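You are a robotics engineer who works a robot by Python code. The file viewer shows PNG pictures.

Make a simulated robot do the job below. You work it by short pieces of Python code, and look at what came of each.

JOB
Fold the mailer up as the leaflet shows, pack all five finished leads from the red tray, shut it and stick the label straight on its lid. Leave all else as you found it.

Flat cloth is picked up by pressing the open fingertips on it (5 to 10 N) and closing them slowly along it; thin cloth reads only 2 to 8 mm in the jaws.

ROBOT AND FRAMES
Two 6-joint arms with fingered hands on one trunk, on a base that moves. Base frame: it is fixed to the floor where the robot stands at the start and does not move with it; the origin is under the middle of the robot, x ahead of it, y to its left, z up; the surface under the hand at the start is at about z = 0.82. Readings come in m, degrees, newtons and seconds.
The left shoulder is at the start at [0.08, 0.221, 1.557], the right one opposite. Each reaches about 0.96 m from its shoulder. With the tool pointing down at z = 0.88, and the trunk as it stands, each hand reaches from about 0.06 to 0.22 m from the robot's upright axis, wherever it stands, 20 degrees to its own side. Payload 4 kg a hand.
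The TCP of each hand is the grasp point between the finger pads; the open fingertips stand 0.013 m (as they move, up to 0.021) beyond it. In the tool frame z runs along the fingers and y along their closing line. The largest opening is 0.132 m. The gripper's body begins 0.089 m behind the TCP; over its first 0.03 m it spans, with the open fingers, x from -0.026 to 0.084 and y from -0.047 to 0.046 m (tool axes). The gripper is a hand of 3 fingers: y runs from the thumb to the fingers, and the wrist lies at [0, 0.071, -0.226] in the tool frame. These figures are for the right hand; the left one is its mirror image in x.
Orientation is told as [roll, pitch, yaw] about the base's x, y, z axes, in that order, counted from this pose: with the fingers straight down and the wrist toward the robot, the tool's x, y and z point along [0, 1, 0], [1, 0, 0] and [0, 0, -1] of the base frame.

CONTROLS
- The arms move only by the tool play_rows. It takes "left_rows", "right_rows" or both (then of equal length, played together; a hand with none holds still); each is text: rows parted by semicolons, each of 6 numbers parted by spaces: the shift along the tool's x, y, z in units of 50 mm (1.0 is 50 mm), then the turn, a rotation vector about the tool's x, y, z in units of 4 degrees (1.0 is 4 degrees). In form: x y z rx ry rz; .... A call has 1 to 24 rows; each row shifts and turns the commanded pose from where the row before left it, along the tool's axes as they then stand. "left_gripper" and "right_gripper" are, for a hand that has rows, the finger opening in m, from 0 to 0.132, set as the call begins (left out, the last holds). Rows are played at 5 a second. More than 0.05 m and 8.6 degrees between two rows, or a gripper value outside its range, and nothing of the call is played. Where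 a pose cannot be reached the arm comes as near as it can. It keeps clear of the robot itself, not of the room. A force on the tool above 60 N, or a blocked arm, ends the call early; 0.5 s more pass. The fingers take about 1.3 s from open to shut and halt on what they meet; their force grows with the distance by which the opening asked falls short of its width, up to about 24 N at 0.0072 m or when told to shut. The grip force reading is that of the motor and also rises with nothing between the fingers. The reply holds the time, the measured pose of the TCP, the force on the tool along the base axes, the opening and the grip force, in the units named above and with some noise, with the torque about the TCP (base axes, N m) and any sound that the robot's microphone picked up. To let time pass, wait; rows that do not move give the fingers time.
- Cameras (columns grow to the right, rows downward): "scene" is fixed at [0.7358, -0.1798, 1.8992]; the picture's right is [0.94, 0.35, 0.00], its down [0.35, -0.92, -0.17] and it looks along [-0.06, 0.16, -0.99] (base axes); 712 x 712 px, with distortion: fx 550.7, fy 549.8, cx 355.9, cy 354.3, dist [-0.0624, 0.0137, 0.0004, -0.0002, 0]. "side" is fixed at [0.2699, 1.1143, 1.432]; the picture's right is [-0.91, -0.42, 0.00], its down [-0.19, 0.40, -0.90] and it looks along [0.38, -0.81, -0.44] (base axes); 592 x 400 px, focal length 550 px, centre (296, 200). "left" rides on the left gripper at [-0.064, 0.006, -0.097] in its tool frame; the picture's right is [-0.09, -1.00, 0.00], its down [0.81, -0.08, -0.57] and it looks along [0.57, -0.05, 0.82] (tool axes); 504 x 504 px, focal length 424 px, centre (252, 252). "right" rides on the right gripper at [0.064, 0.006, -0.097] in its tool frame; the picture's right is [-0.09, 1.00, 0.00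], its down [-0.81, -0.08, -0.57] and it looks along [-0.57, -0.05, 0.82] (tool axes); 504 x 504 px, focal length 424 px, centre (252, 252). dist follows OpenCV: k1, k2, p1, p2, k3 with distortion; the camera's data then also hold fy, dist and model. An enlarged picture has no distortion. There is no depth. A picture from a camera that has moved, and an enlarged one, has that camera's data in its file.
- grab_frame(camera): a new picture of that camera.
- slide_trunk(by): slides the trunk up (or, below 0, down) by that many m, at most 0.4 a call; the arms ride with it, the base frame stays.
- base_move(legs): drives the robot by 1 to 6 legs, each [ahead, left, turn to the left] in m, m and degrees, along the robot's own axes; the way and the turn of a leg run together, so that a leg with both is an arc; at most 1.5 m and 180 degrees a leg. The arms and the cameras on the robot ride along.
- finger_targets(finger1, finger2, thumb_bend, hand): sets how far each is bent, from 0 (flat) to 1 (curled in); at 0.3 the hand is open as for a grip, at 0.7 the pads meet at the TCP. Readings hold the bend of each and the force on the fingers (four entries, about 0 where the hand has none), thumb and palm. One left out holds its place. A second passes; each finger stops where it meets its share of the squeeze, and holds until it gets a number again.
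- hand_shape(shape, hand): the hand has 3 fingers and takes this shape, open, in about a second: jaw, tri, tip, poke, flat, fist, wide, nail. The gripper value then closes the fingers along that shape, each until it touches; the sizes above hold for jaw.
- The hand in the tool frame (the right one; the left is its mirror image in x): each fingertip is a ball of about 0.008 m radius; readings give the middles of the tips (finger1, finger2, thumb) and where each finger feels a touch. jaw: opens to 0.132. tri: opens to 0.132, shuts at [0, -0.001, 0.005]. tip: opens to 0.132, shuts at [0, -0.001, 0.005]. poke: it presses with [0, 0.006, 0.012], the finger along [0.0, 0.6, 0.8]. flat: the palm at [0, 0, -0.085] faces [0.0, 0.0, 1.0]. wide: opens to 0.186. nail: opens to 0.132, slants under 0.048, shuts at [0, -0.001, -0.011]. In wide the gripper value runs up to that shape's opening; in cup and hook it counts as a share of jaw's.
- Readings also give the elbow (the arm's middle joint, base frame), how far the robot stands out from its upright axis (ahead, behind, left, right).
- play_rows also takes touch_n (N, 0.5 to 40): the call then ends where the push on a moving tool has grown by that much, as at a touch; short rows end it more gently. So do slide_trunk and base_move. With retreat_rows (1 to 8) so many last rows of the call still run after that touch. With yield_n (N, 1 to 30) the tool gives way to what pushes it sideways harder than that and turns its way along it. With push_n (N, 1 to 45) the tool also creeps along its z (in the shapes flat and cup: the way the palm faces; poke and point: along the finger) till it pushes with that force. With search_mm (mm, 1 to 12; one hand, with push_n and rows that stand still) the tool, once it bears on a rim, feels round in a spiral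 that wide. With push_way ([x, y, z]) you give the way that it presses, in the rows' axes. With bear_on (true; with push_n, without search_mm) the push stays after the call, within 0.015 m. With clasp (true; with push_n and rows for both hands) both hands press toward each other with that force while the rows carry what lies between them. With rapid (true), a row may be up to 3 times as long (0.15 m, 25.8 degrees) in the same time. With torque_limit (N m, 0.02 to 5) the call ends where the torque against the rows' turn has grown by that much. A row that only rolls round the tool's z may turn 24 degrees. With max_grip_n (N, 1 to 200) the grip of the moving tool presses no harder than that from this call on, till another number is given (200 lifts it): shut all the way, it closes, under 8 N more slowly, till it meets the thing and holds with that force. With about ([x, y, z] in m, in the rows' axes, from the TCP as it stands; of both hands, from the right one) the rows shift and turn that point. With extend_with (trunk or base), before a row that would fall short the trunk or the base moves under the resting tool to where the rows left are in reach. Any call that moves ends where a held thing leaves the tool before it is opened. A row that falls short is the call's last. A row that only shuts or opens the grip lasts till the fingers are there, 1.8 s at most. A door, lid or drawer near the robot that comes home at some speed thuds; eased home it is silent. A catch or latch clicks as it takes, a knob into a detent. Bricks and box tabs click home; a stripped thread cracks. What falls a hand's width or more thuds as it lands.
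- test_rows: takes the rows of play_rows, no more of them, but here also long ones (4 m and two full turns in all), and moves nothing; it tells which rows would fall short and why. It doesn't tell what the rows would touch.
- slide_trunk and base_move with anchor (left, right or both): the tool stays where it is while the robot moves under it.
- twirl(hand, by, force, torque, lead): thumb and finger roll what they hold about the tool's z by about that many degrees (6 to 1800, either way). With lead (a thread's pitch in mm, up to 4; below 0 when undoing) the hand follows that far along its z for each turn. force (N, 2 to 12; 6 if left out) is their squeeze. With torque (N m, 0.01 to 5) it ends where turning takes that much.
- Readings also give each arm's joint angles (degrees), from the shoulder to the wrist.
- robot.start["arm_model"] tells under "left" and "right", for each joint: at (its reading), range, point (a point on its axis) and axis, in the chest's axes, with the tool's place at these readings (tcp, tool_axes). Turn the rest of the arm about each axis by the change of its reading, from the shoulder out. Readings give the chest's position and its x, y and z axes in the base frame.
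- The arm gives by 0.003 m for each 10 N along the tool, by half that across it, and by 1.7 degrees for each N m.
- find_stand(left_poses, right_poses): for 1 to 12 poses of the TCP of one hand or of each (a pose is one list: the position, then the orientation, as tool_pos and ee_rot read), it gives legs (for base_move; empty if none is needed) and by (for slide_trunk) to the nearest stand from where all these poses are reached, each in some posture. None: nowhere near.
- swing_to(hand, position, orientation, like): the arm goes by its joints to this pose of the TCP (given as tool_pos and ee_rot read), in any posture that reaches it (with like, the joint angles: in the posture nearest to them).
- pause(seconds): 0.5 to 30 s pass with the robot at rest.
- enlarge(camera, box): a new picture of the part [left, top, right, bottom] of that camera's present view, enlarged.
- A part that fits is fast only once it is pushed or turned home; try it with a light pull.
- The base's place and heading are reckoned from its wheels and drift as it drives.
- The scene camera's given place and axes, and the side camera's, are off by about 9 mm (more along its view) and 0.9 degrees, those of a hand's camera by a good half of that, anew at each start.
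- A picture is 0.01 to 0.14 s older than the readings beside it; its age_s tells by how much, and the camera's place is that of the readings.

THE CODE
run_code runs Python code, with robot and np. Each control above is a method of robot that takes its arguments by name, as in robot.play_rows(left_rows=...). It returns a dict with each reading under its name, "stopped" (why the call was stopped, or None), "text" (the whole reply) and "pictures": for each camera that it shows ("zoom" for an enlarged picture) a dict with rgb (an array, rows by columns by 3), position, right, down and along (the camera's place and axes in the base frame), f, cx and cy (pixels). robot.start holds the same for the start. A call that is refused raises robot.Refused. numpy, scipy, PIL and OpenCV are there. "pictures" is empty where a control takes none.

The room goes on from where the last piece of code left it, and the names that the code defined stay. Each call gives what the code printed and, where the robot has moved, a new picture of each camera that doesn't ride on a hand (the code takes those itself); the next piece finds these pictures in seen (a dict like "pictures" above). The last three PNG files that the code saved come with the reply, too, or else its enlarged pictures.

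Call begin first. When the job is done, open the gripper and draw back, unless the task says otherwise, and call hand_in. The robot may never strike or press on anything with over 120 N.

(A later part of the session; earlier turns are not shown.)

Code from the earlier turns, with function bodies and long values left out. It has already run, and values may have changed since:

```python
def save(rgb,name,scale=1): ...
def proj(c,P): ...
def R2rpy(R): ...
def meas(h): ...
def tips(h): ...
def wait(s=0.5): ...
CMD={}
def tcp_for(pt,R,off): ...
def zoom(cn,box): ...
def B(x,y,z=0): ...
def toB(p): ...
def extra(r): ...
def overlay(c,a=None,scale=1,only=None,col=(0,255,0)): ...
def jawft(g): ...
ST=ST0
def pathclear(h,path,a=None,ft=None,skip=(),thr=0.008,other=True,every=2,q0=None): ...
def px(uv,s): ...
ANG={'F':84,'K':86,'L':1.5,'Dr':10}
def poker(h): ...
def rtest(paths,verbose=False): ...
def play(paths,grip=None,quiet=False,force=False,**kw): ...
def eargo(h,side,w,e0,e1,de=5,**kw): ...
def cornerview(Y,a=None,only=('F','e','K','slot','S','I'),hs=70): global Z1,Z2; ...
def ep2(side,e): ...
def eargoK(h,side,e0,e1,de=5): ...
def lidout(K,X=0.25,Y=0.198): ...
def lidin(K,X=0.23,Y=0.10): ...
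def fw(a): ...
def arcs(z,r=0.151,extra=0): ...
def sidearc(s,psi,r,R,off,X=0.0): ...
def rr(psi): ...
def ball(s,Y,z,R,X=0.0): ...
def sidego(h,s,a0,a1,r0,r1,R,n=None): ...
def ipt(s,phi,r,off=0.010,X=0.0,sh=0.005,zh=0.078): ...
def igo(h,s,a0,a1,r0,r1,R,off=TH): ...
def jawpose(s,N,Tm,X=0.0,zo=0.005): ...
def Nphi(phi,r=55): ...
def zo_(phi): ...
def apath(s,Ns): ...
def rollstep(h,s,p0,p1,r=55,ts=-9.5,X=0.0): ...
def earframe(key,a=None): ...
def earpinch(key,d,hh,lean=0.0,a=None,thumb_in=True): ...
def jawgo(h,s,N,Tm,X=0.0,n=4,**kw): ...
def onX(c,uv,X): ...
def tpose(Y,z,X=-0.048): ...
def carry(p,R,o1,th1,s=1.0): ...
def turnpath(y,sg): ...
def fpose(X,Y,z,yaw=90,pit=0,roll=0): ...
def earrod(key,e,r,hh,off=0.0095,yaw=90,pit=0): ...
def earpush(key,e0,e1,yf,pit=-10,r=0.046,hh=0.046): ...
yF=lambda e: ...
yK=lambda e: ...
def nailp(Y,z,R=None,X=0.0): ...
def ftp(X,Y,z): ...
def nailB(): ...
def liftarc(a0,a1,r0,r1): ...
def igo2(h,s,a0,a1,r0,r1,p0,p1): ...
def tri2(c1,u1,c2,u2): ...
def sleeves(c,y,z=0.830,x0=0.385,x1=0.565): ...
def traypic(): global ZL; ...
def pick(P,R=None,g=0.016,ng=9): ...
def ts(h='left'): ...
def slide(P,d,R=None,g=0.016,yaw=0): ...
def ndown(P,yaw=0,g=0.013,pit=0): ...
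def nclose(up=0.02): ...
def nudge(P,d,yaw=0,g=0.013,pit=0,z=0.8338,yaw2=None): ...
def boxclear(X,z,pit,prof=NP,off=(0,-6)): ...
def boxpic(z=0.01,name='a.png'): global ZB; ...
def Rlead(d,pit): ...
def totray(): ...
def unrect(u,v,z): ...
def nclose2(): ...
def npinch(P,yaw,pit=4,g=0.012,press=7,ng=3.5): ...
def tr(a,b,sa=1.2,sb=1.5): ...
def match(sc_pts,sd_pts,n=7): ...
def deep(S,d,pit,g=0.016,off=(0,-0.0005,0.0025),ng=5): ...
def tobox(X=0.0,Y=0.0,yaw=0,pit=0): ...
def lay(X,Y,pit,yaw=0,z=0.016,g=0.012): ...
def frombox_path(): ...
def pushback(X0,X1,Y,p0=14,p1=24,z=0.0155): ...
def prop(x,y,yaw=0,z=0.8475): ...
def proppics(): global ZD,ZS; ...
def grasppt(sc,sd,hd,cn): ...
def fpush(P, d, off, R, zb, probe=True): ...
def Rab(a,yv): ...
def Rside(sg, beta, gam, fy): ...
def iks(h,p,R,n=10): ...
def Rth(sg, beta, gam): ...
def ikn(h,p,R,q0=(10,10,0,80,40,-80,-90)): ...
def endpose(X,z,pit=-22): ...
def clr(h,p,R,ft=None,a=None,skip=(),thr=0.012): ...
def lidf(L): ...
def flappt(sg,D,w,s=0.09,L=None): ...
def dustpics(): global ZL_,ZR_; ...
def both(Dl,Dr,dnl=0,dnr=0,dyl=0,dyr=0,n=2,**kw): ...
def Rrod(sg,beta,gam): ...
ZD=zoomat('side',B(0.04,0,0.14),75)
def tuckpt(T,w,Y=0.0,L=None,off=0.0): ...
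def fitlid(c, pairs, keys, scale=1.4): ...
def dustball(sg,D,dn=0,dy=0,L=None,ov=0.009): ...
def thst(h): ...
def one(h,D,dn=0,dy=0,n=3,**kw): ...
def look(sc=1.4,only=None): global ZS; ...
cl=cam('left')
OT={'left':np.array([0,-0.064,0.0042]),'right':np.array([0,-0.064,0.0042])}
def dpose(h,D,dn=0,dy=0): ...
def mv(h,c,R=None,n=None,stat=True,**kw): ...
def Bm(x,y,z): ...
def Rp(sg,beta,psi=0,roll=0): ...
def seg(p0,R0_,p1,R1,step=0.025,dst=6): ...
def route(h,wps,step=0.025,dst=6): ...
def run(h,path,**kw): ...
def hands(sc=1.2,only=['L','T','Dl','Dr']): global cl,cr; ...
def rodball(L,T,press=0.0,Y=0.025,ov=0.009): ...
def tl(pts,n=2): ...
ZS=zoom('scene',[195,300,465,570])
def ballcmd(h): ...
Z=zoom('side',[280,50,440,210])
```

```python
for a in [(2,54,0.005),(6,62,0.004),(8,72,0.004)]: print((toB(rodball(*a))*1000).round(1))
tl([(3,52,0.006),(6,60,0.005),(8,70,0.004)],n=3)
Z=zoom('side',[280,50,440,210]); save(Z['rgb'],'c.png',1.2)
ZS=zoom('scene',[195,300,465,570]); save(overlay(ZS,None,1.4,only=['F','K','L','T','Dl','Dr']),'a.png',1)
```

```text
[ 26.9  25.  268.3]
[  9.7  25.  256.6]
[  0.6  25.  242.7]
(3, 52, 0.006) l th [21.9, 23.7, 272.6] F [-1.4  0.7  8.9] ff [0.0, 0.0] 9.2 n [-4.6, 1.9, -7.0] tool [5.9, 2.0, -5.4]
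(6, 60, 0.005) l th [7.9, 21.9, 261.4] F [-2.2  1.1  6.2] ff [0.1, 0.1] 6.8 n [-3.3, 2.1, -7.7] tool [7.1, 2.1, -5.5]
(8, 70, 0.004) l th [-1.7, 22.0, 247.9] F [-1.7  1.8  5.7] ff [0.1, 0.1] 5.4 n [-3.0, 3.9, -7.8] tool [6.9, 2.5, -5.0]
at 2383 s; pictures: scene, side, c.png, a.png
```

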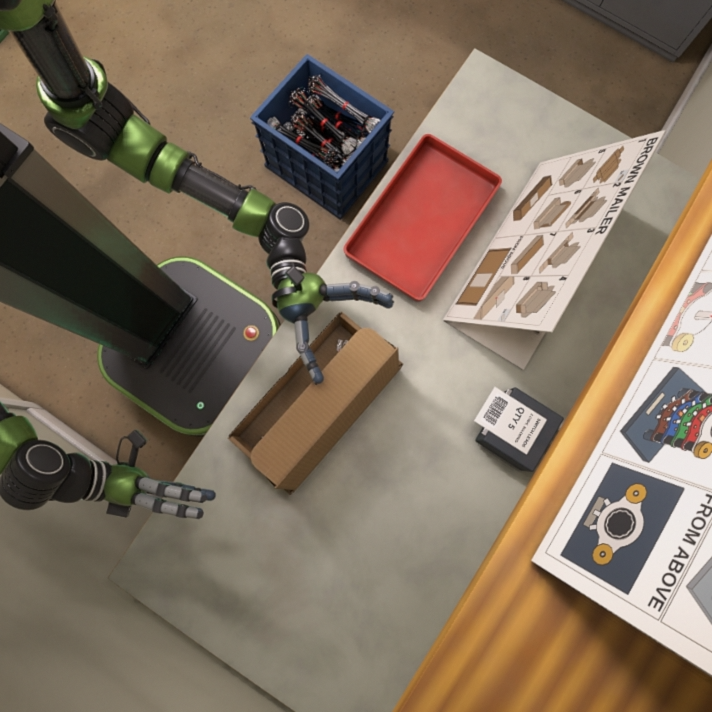

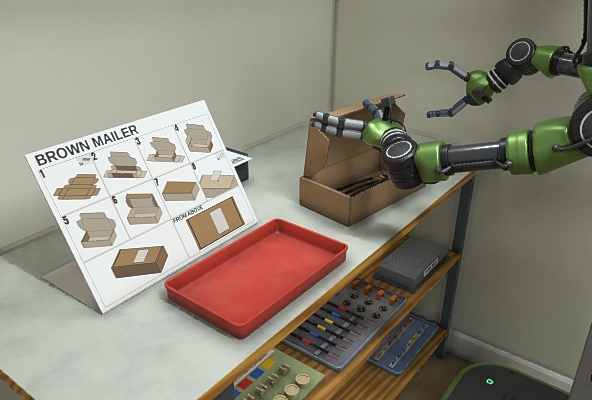

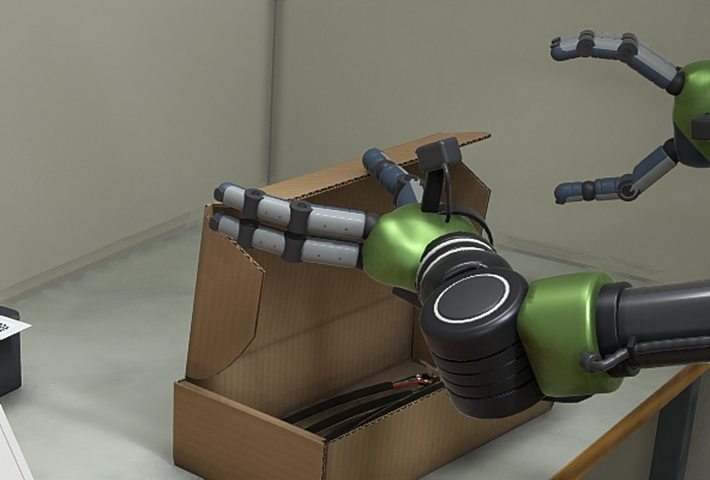

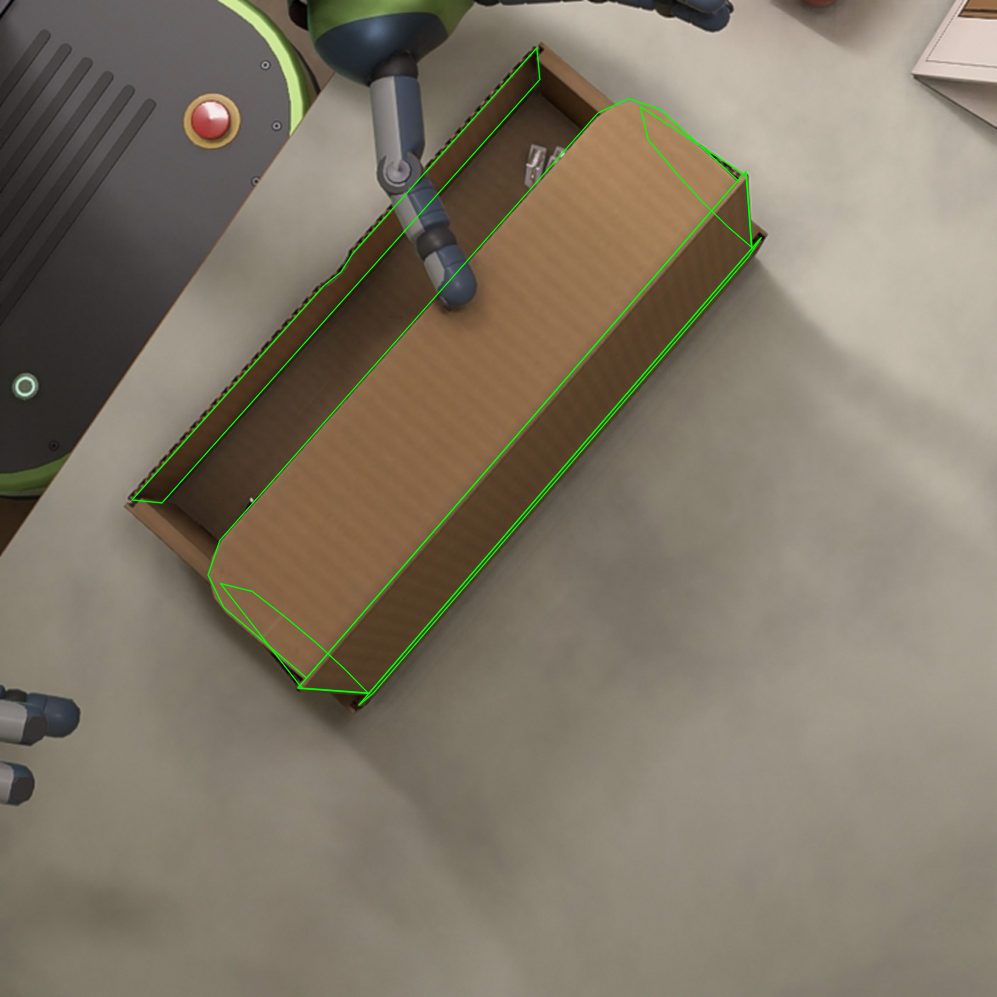

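```python
def rodball(L,T,press=0.0,Y=0.025,ov=0.009):
    P=tuckpt(T,0.066,Y,L); g=np.radians(max(10,L+T-90)); ax=np.array([np.cos(g),0,np.sin(g)]); nn=np.array([-np.sin(g),0,np.cos(g)])
    return B(*(P+ov*ax+(0.009-press)*nn))
tl([(8,81,0.0035),(8,91,0.003),(8,101,0.003)],n=3)
Z=zoom('side',[280,50,440,210]); save(Z['rgb'],'c.png',1.2)
ZS=zoom('scene',[195,300,465,570]); save(overlay(ZS,None,1.4,only=['F','K','L','T','Dl','Dr']),'a.png',1)
hands()
```

```text
(8, 81, 0.0035) l th [-3.2, 21.6, 235.5] F [-1.1  1.   4.7] ff [0.0, 0.1] 4.6 n [-2.6, 3.9, -8.5] tool [7.7, 2.5, -4.8]
(8, 91, 0.003) l th [-0.5, 23.6, 223.3] F [-2.   0.3  3.6] ff [0.0, 0.0] 4.1 n [-2.7, 0.5, -7.4] tool [6.9, 1.1, -3.5]
(8, 101, 0.003) l th [0.2, 24.5, 214.3] F [-0.4 -0.   4.6] ff [0.0, 0.0] 4.2 n [2.4, -0.3, -6.9] tool [7.3, 0.3, 1.6]
at 2387 s; pictures: scene, side, c.png, a.png, b.png
```

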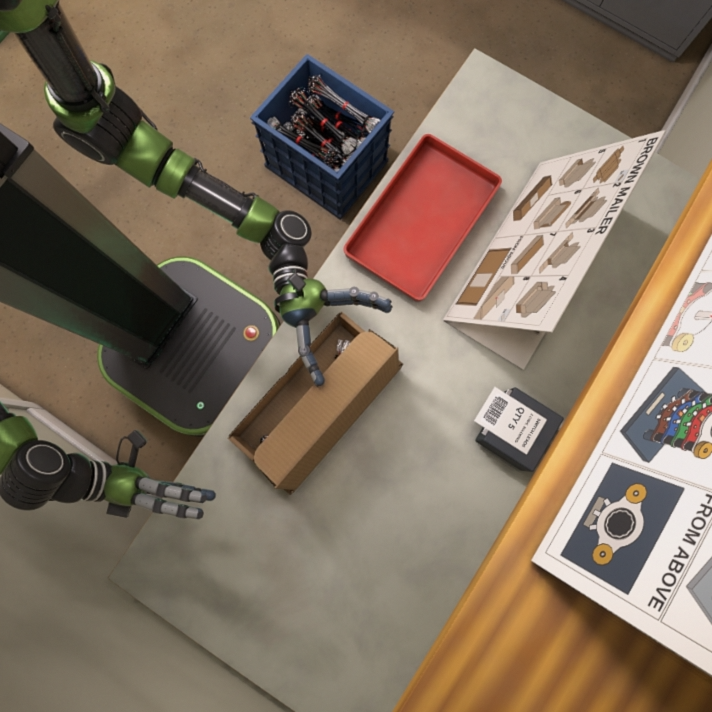

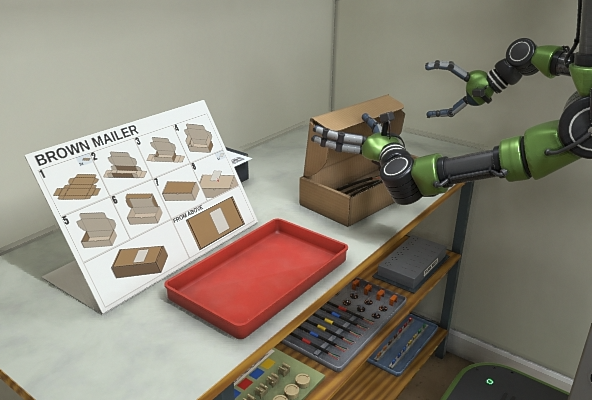

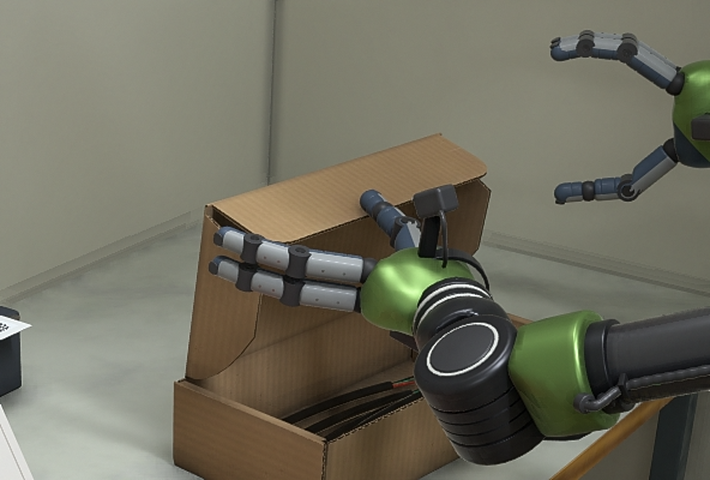

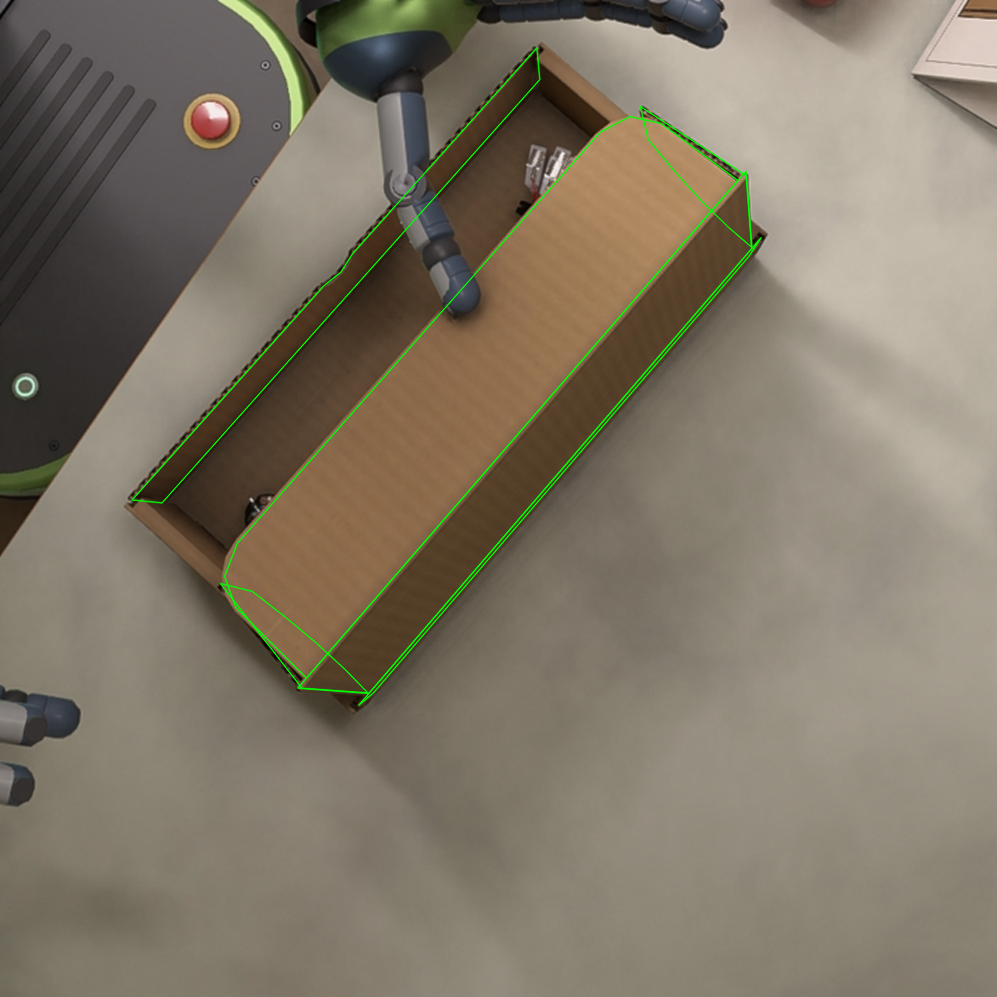

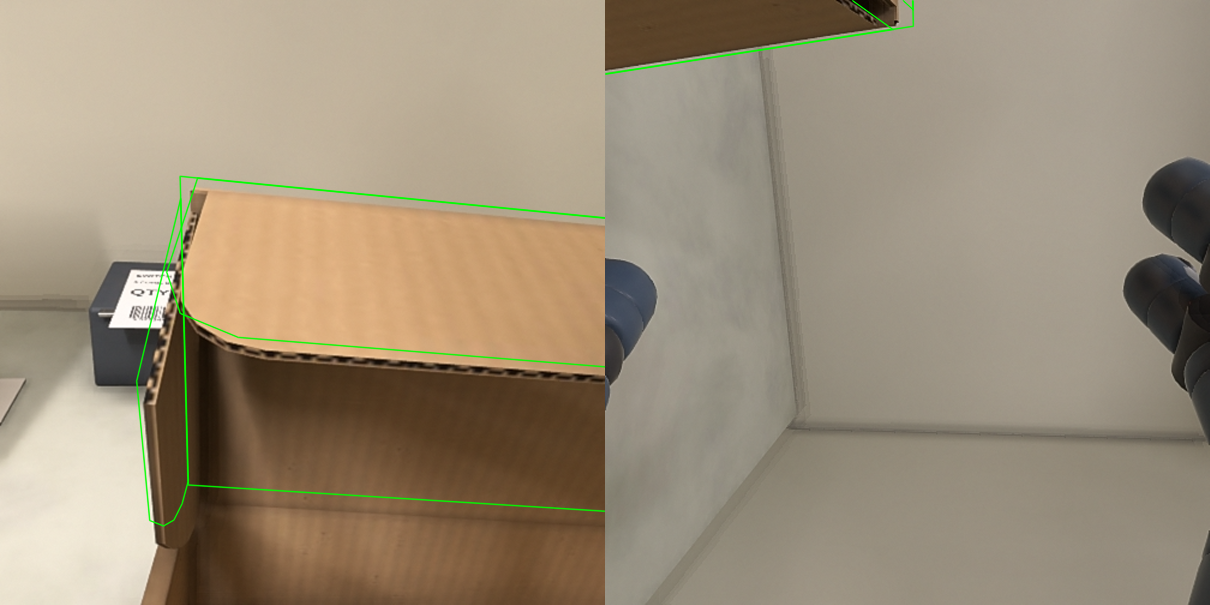

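```python
tl([(7,85,0.002),(5,72,0.001),(2,62,0.0),(0,52,-0.008)],n=3)
Z=zoom('side',[280,50,440,210]); save(Z['rgb'],'c.png',1.2)
ANG['L'],ANG['T']=-2,62
ZS=zoom('scene',[195,300,465,570]); save(overlay(ZS,None,1.4,only=['F','K','L','T','Dl','Dr']),'a.png',1)
hands()
```

```text
(7, 85, 0.002) l th [2.1, 23.7, 231.8] F [-1.2 -1.6  1.9] ff [0.1, 0.0] 1.9 n [-3.9, 2.8, -8.9] tool [8.3, 1.5, -4.9]
(5, 72, 0.001) l th [8.3, 24.5, 248.3] F [-1.1 -0.1  1.1] ff [0.1, 0.0] 1.0 n [-3.5, 2.0, -8.4] tool [8.2, 2.5, -5.1]
(2, 62, 0.0) l th [21.0, 24.2, 263.3] F [ 0.1 -0.2  0.9] ff [0.0, 0.1] 0.0 
(0, 52, -0.008) l th [31.9, 23.5, 283.2] F [0.5 0.2 0.4] ff [0.0, 0.0] 0.0
at 2394 s; pictures: scene, side, c.png, a.png, b.png
```

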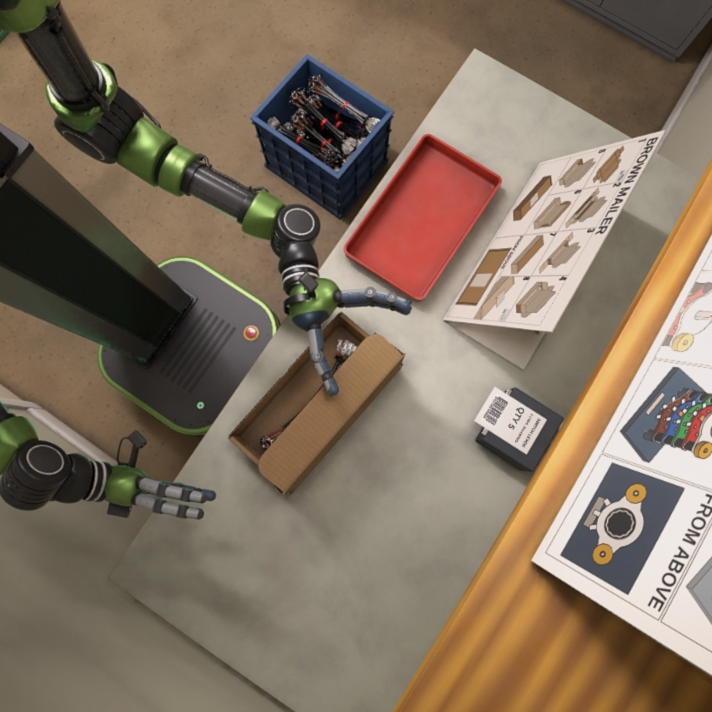

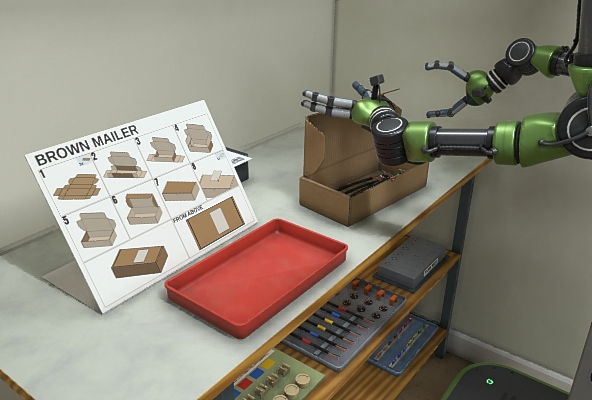

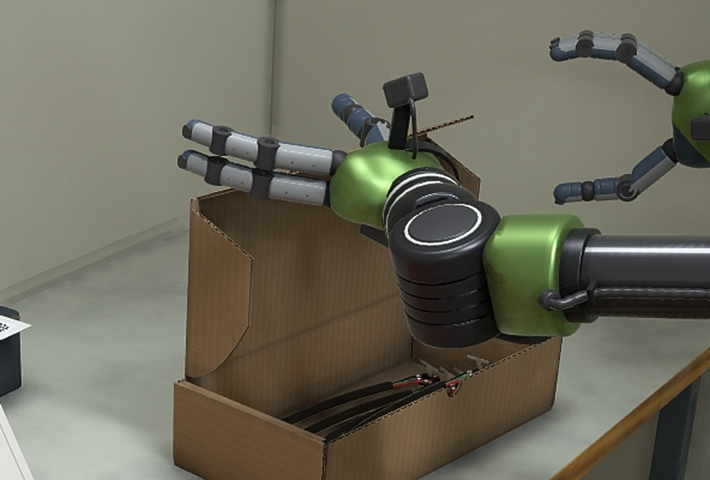

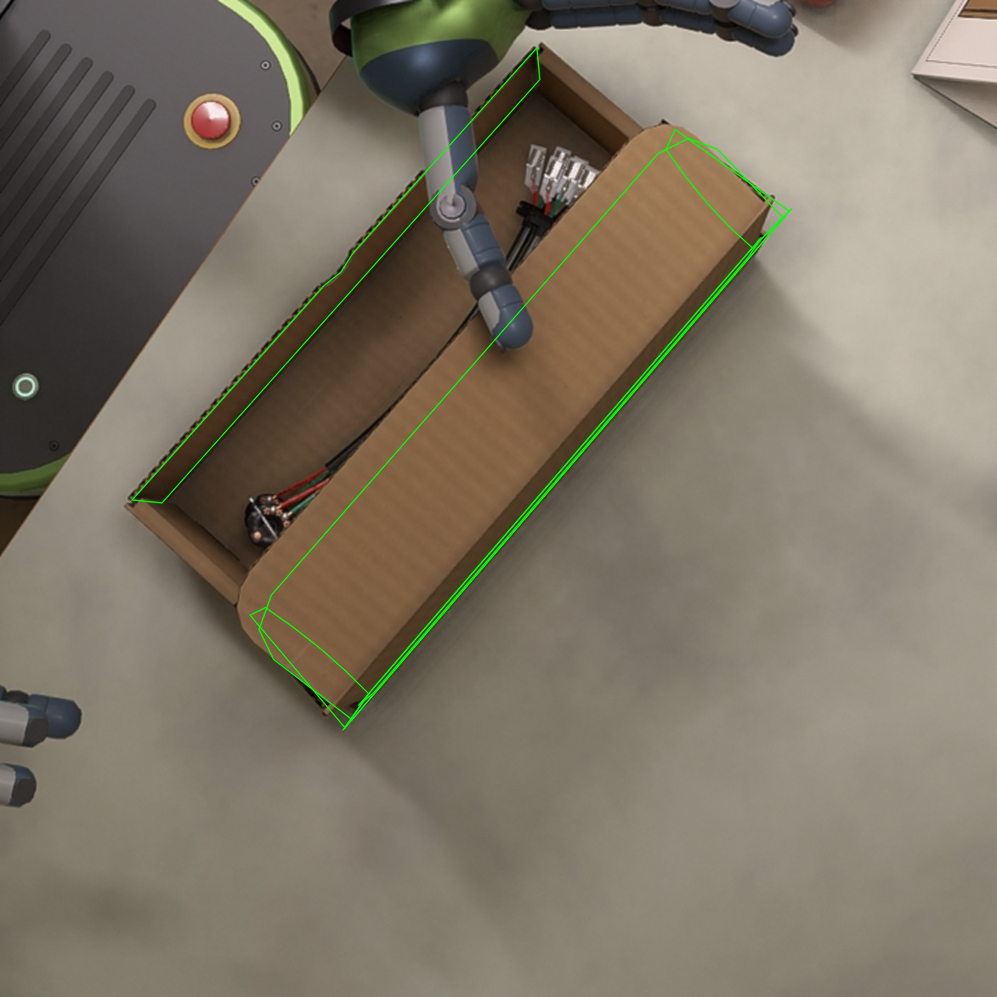

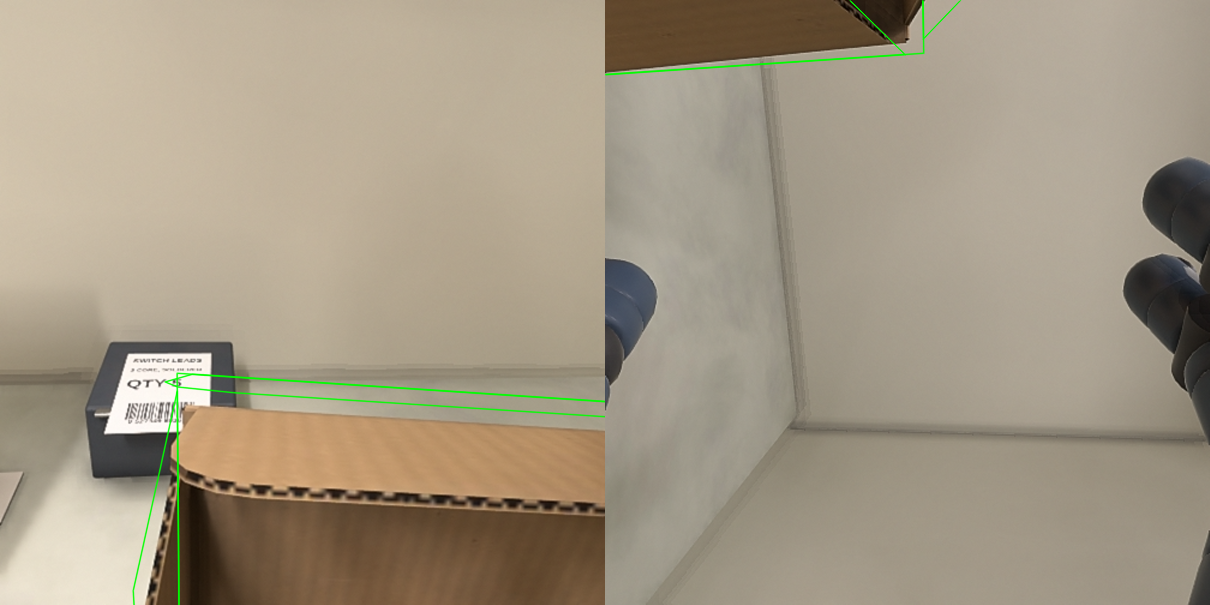

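```python
fitlid(ZS,[(lambda:flappt(1,0,0,0.150),(774,197)),(lambda:flappt(-1,0,0,0.150),(326,714))],['L'])
for T_ in (60,65,70,75):
    print(T_,((proj(ZS,np.array([B(*tuckpt(T_,0.066,y)) for y in (-0.1,0,0.1)]))+0.5)*1.4-0.5).round(0).tolist(),(proj(cl,B(*tuckpt(T_,0.066,0.06)))+[14,12])*1.2)
ANG['T']=67
r=play({'left':[CMD['left']]*4},grip={'left':0.17},quiet=True); print(extra(r)); wait(0.5)
print(ST['left_fingertips'],ST['left_finger_gap'])
OT['left']=np.array(ST['left_fingertips'][2]); OT['left'][0]=0
YP=0.005
def faceball(L,T,w,press=0.0,Y=None): return B(*tuckpt(T,w,YP if Y is None else Y,L,off=0.0095-press))
def wroll(L,T,beta): return 0.054-0.0085*np.radians((L+T-69.5)+(beta-55))
def fpz(L,T,beta,press=0.0,dw=0.0): R=Rp(1,beta); return (tcp_for(faceball(L,T,wroll(L,T,beta)+dw,press),R,OT['left']),R)
c0=ballcmd('left'); c1=faceball(2.3,67,0.054,-0.015)
pl=[]
for t in np.linspace(0,1,12)[1:]:
    R=Rp(1,-10+65*t); pl.append((tcp_for(c0+(c1-c0)*t+np.array([0,0,0.01*np.sin(np.pi*t)]),R,OT['left']),R))
FW17=[list(x) for x in ST['left_fingertips']]
pathclear('left',pl,ft=FW17)
full=pl+[fpz(*a) for a in [(10,70,55),(20,72,55),(30,73,55),(45,76,55),(55,92,50),(62,105,42),(70,104,40),(76,100,40)]]
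print(rtest({'left':full})[:200]); 
for a in [(45,76,55),(62,105,42),(76,100,40)]: print(ikn('left',*fpz(*a),q0=(5,-20,0,100,58,-63,37)),(toB(faceball(a[0],a[1],wroll(*a)))*1000).round(1),(tuckpt(a[1],0.066,0,a[0])*1000).round(1))
```

```text
{'L': 1.5} [ 0.8 -2.2  0.5  0.5]
60 [[290.0, 537.0], [451.0, 355.0], [607.0, 177.0]] [[523.5162 455.9815]]
65 [[288.0, 533.0], [447.0, 352.0], [602.0, 176.0]] [[521.9441 481.9582]]
70 [[286.0, 530.0], [444.0, 350.0], [598.0, 175.0]] [[519.3701 507.1245]]
75 [[285.0, 528.0], [442.0, 349.0], [595.0, 175.0]] [[515.8562 530.9675]]

[[-0.0126, 0.0928, -0.0068], [0.0126, 0.0929, -0.0071], [-0.0005, -0.0934, -0.0077]] 0.1731
path left err 0 qmin [  1. -18.   0. 101.  45. -88. -12.] qmax [  7.  -2.   0. 119.  98. -54.  77.] {}
every row is in reach
left fingertips at the last pose, as now bent (base frame): [[0.641, 0.089, 0.901], [0.627, 0.094, 0.883], [0.57, -0.084, 0.893]]
([5, -20, 0, 116, 48, -77, 61], 0.0) [-72.8   5.  167.1] [-84.9   0.  149. ]
([7, -23, 0, 103, 60, -62, 35], 0.0) [-73.6   5.  109. ] [-70.1   0.   82.9]
([8, -23, 0, 95, 66, -59, 25], 0.0) [-80.8   5.   73.5] [-73.3   0.   47.3]
at 2396 s; pictures: scene, side
```

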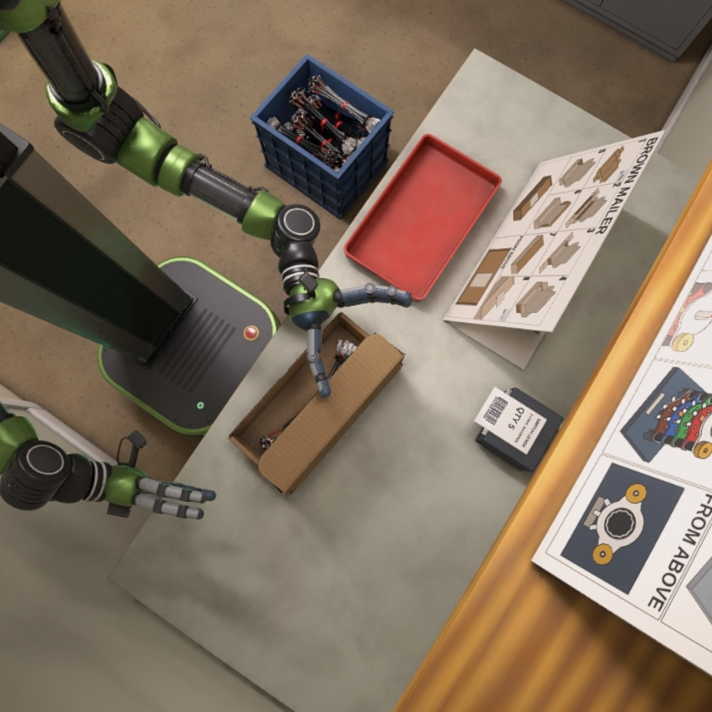

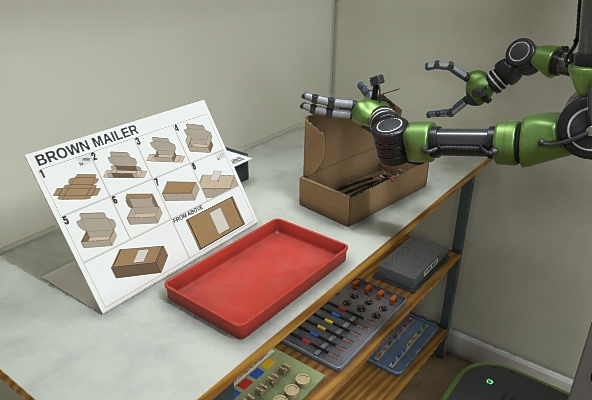

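```python
run('left',pl)
def fl(pts,n=3):
    for L_,T_,b_,pr_ in pts:
        R=Rp(1,b_); mv('left',faceball(L_,T_,wroll(L_,T_,b_),pr_),R,n=n,stat=False); print((L_,T_,pr_),end=' '); thst('left')
    ANG['L'],ANG['T']=L_,T_
def views(side=[280,60,450,230]):
    global ZS,ZD
    ZD=zoom('side',side); save(ZD['rgb'],'c.png',1.2)
    ZS=zoom('scene',[195,300,465,570]); save(overlay(ZS,None,1.4,only=['F','K','L','T','Dl','Dr']),'a.png',1)
    hands(only=['F','L','T','Dl','Dr'])
fl([(1.5,69,55,0.0),(4,72,55,0.001),(12,74,55,0.001),(20,75,55,0.001)])
views()
```

```text
(1.5, 69, 0.0) l th [27.2, 4.8, 252.1] F [-0.3  0.3  1.1] ff [0.1, 0.1] 1.2 n [-2.8, 0.4, -9.3] tool [7.6, 1.8, 5.3]
(4, 72, 0.001) l th [18.5, -1.2, 247.1] F [-0.4  0.8  0.5] ff [0.1, 0.1] 0.8 n [-2.7, 0.6, -7.9] tool [6.1, -2.7, 2.5]
(12, 74, 0.001) l th [-3.9, 1.4, 236.5] F [ 0.3 -0.9  1.6] ff [0.0, 0.1] 1.7 n [-0.7, 0.4, -7.8] tool [5.3, -0.9, 4.7]
(20, 75, 0.001) l th [-23.2, 2.2, 220.4] F [0.5 1.  2.6] ff [0.0, 0.0] 2.1 n [0.3, -0.6, -8.4] tool [4.6, -0.9, 6.5]
at 2405 s; pictures: scene, side, c.png, a.png, b.png
```

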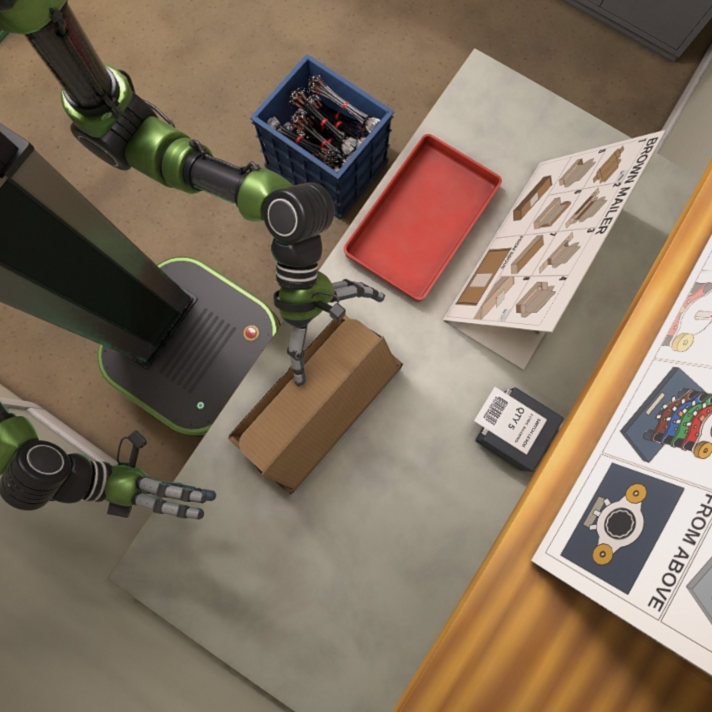

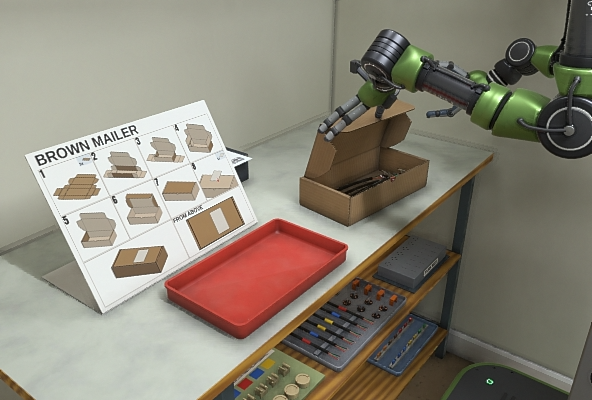

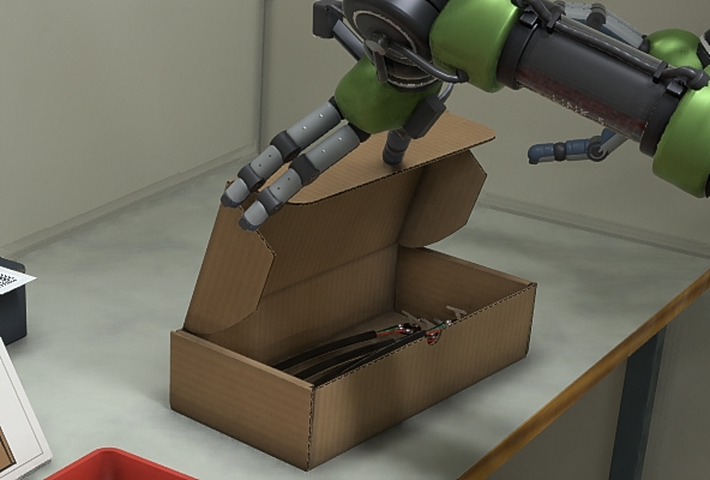

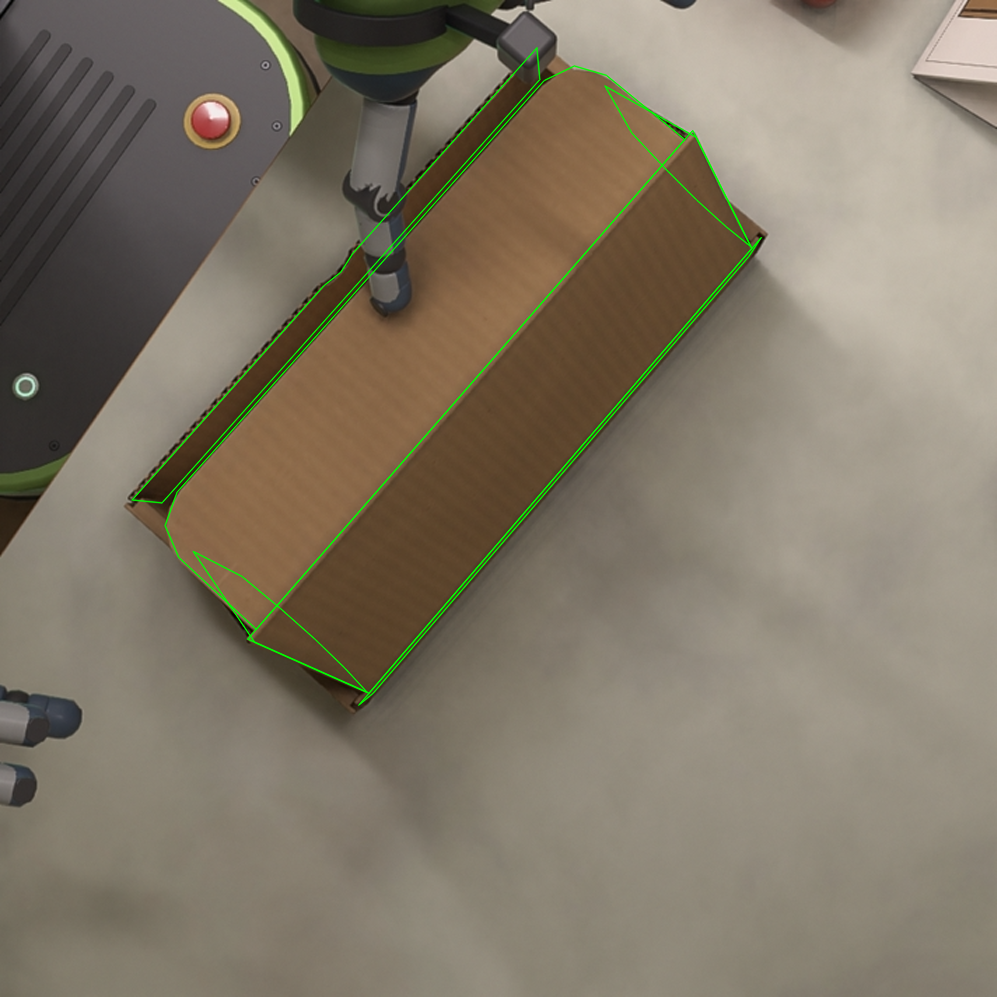

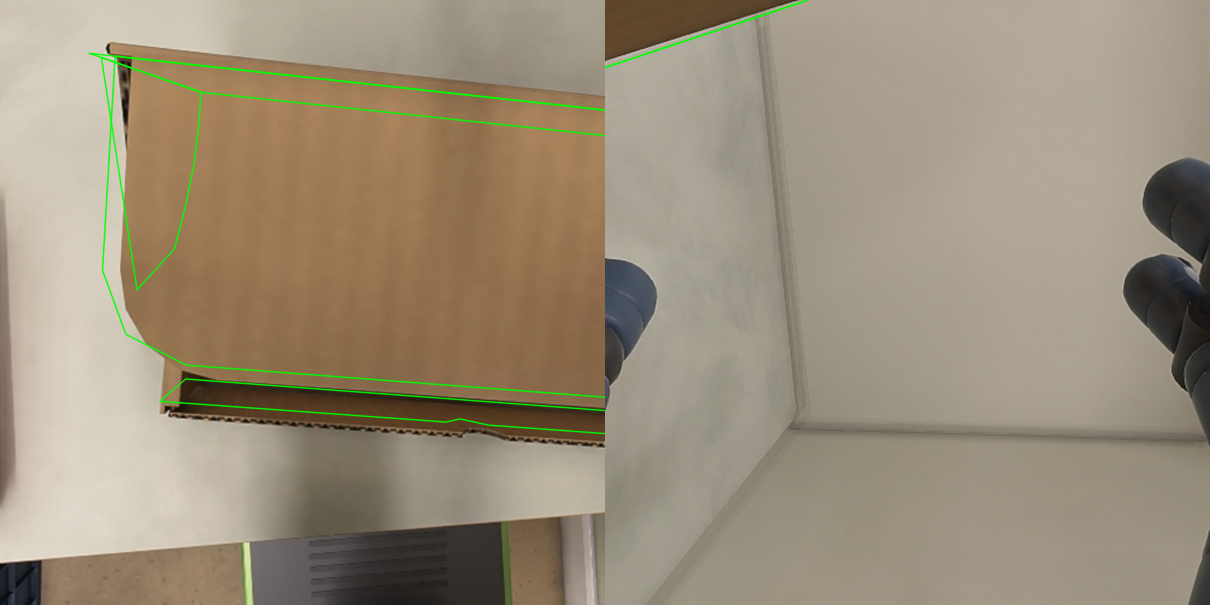

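```python
fl([(29,75,55,0.001),(37,75,55,0.001),(45,76,55,0.001)])
views()
```

```text
(29, 75, 0.001) l th [-45.0, 2.8, 205.2] F [1.5 0.9 2.9] ff [0.0, 0.0] 2.1 n [3.2, 0.3, -8.0] tool [3.0, 0.2, 6.6]
(37, 75, 0.001) l th [-58.3, 2.5, 188.3] F [-0.3 -0.4  1.8] ff [0.0, 0.0] 2.0 n [2.6, -0.0, -6.3] tool [1.6, -0.9, 6.2]
(45, 76, 0.001) l th [-71.5, 2.0, 165.3] F [-0.1  0.4  3.3] ff [0.1, 0.0] 2.1 n [4.1, -0.2, -5.3] tool [-0.3, -0.8, 6.7]
at 2410 s; pictures: scene, side, c.png, a.png, b.png
```

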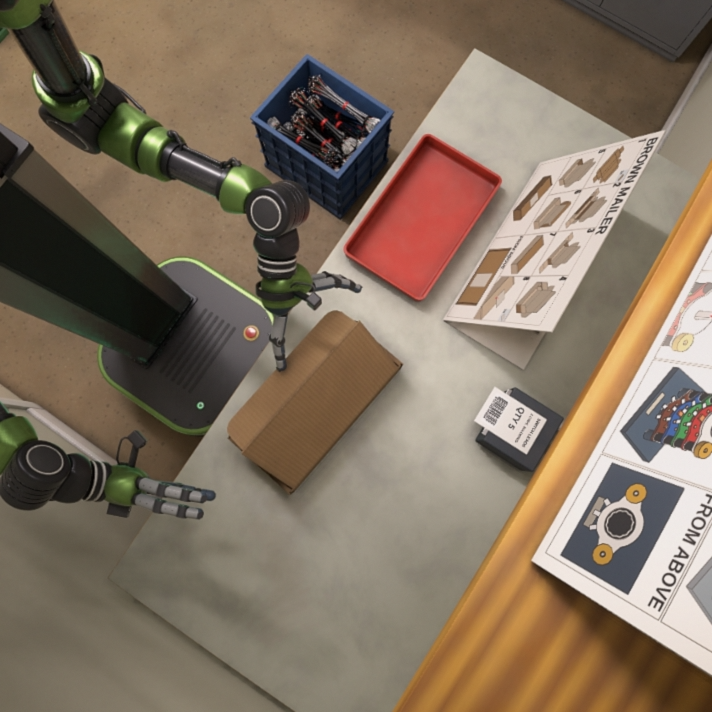

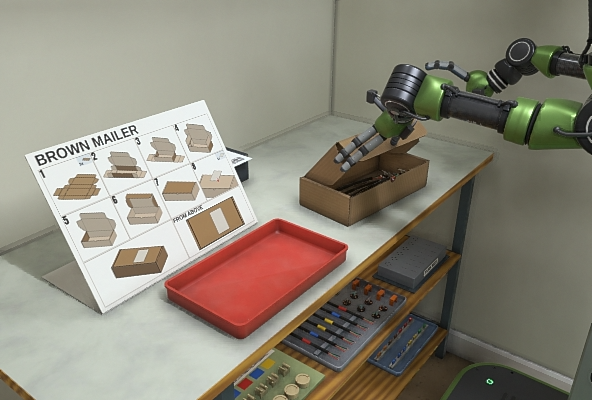

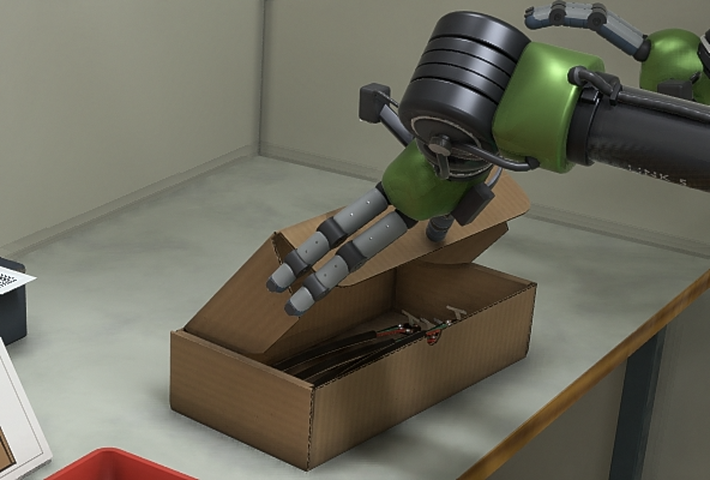

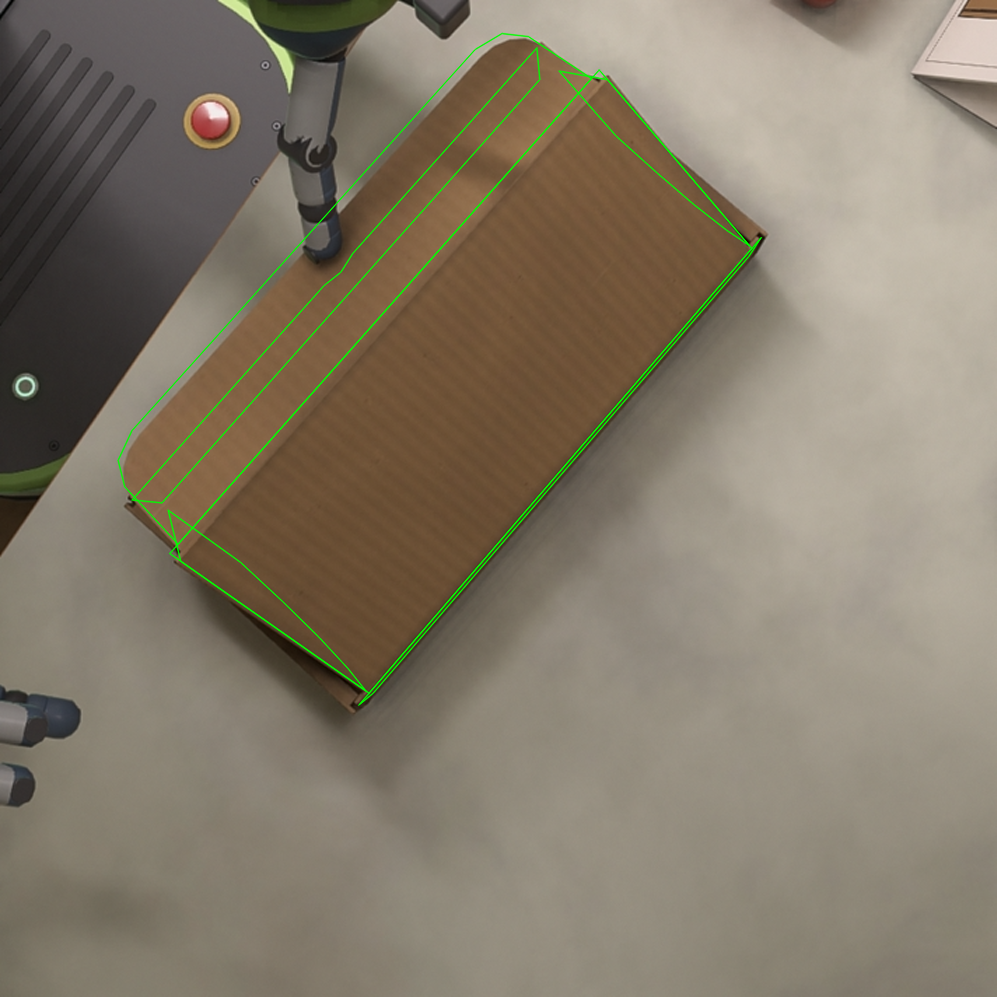

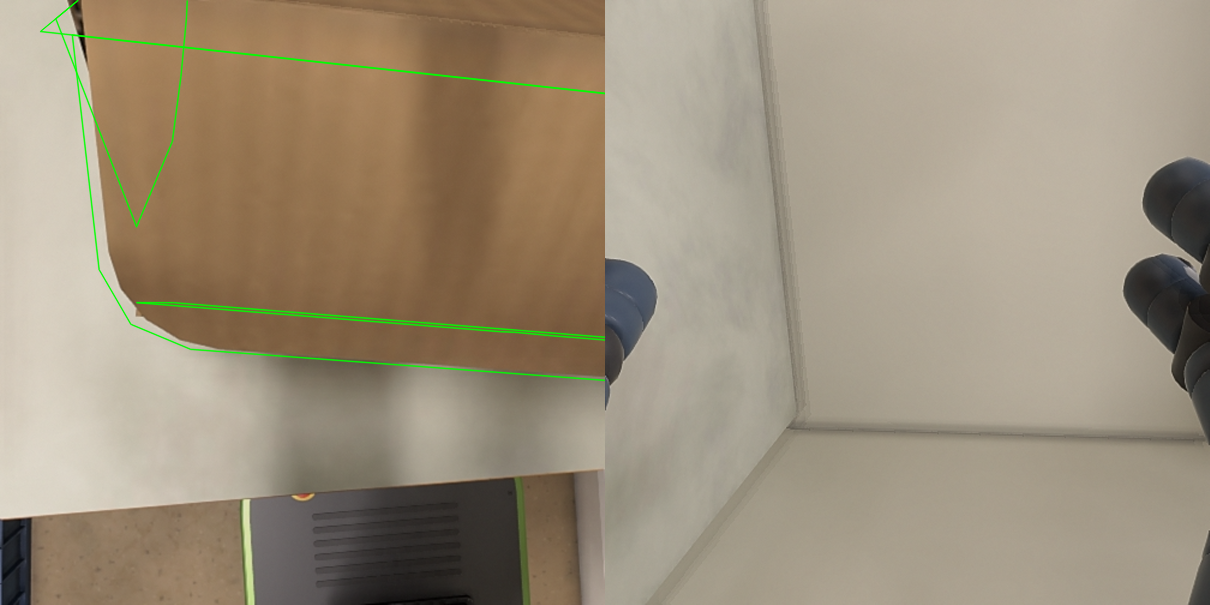

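```python
fitlid(ZS,[(lambda:flappt(1,0,0,0.150),(609,77)),(lambda:flappt(-1,0,0,0.150),(176,561))],['L'])
for T_ in (72,76,80,84):
    print(T_,((proj(ZS,np.array([B(*tuckpt(T_,0.066,y)) for y in (-0.1,0.05,0.1)]))+0.5)*1.4-0.5).round(0).tolist(),((proj(cl,B(*tuckpt(T_,0.066,0.06)))+[14,12])*1.2).round())
def wT(h='left',L=None):
    # thumb ball relative to tuck crease -> T, w
    L=ANG['L'] if L is None else L
    H,u,n=lidf(L); v=toB(tips(h)[2])-(H+0.15*u); a=v@u; b=v@n; d=np.hypot(a,b); w=np.sqrt(d*d-0.009**2)
    return round(np.degrees(np.arctan2(b,a)+np.arctan2(0.009,w)),1),round(w*1000,1)
print(wT())
RS=Rp(-1,88); OR17=np.array([0,-0.0934,-0.0075])
pr=route('right',[(CMD['right'][0]+np.array([0.05,0.0,0.05]),None),(Bm(150,-200,250),Rp(-1,60)),(tcp_for(Bm(118,3,150),RS,OR17),RS)])
pathclear('right',pr,ft=jawft(0.11)); print(len(pr)); print(rtest({'right':pr[:24]})[:200])
```

```text
{'L': 41.8} [-0.4 -2.1  0.7  1.1]
72 [[162.0, 397.0], [377.0, 157.0], [447.0, 80.0]] [[475. 377.]]
76 [[167.0, 400.0], [381.0, 162.0], [451.0, 84.0]] [[469. 367.]]
80 [[172.0, 404.0], [386.0, 166.0], [455.0, 89.0]] [[464. 356.]]
84 [[178.0, 408.0], [390.0, 171.0], [459.0, 94.0]] [[459. 344.]]
(np.float64(82.9), np.float64(53.8))
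path right err 0 qmin [-11. -27.   0.  71.  21. -82. -41.] qmax [ 12.  22.   0. 123.  38. -60. 105.] {}
30
every row is in reach
right fingertips at the last pose, as now bent (base frame): [[0.708, -0.402, 1.056], [0.689, -0.393, 1.044], [0.742, -0.279, 1.051]]
at 2410 s; pictures: scene, side
```

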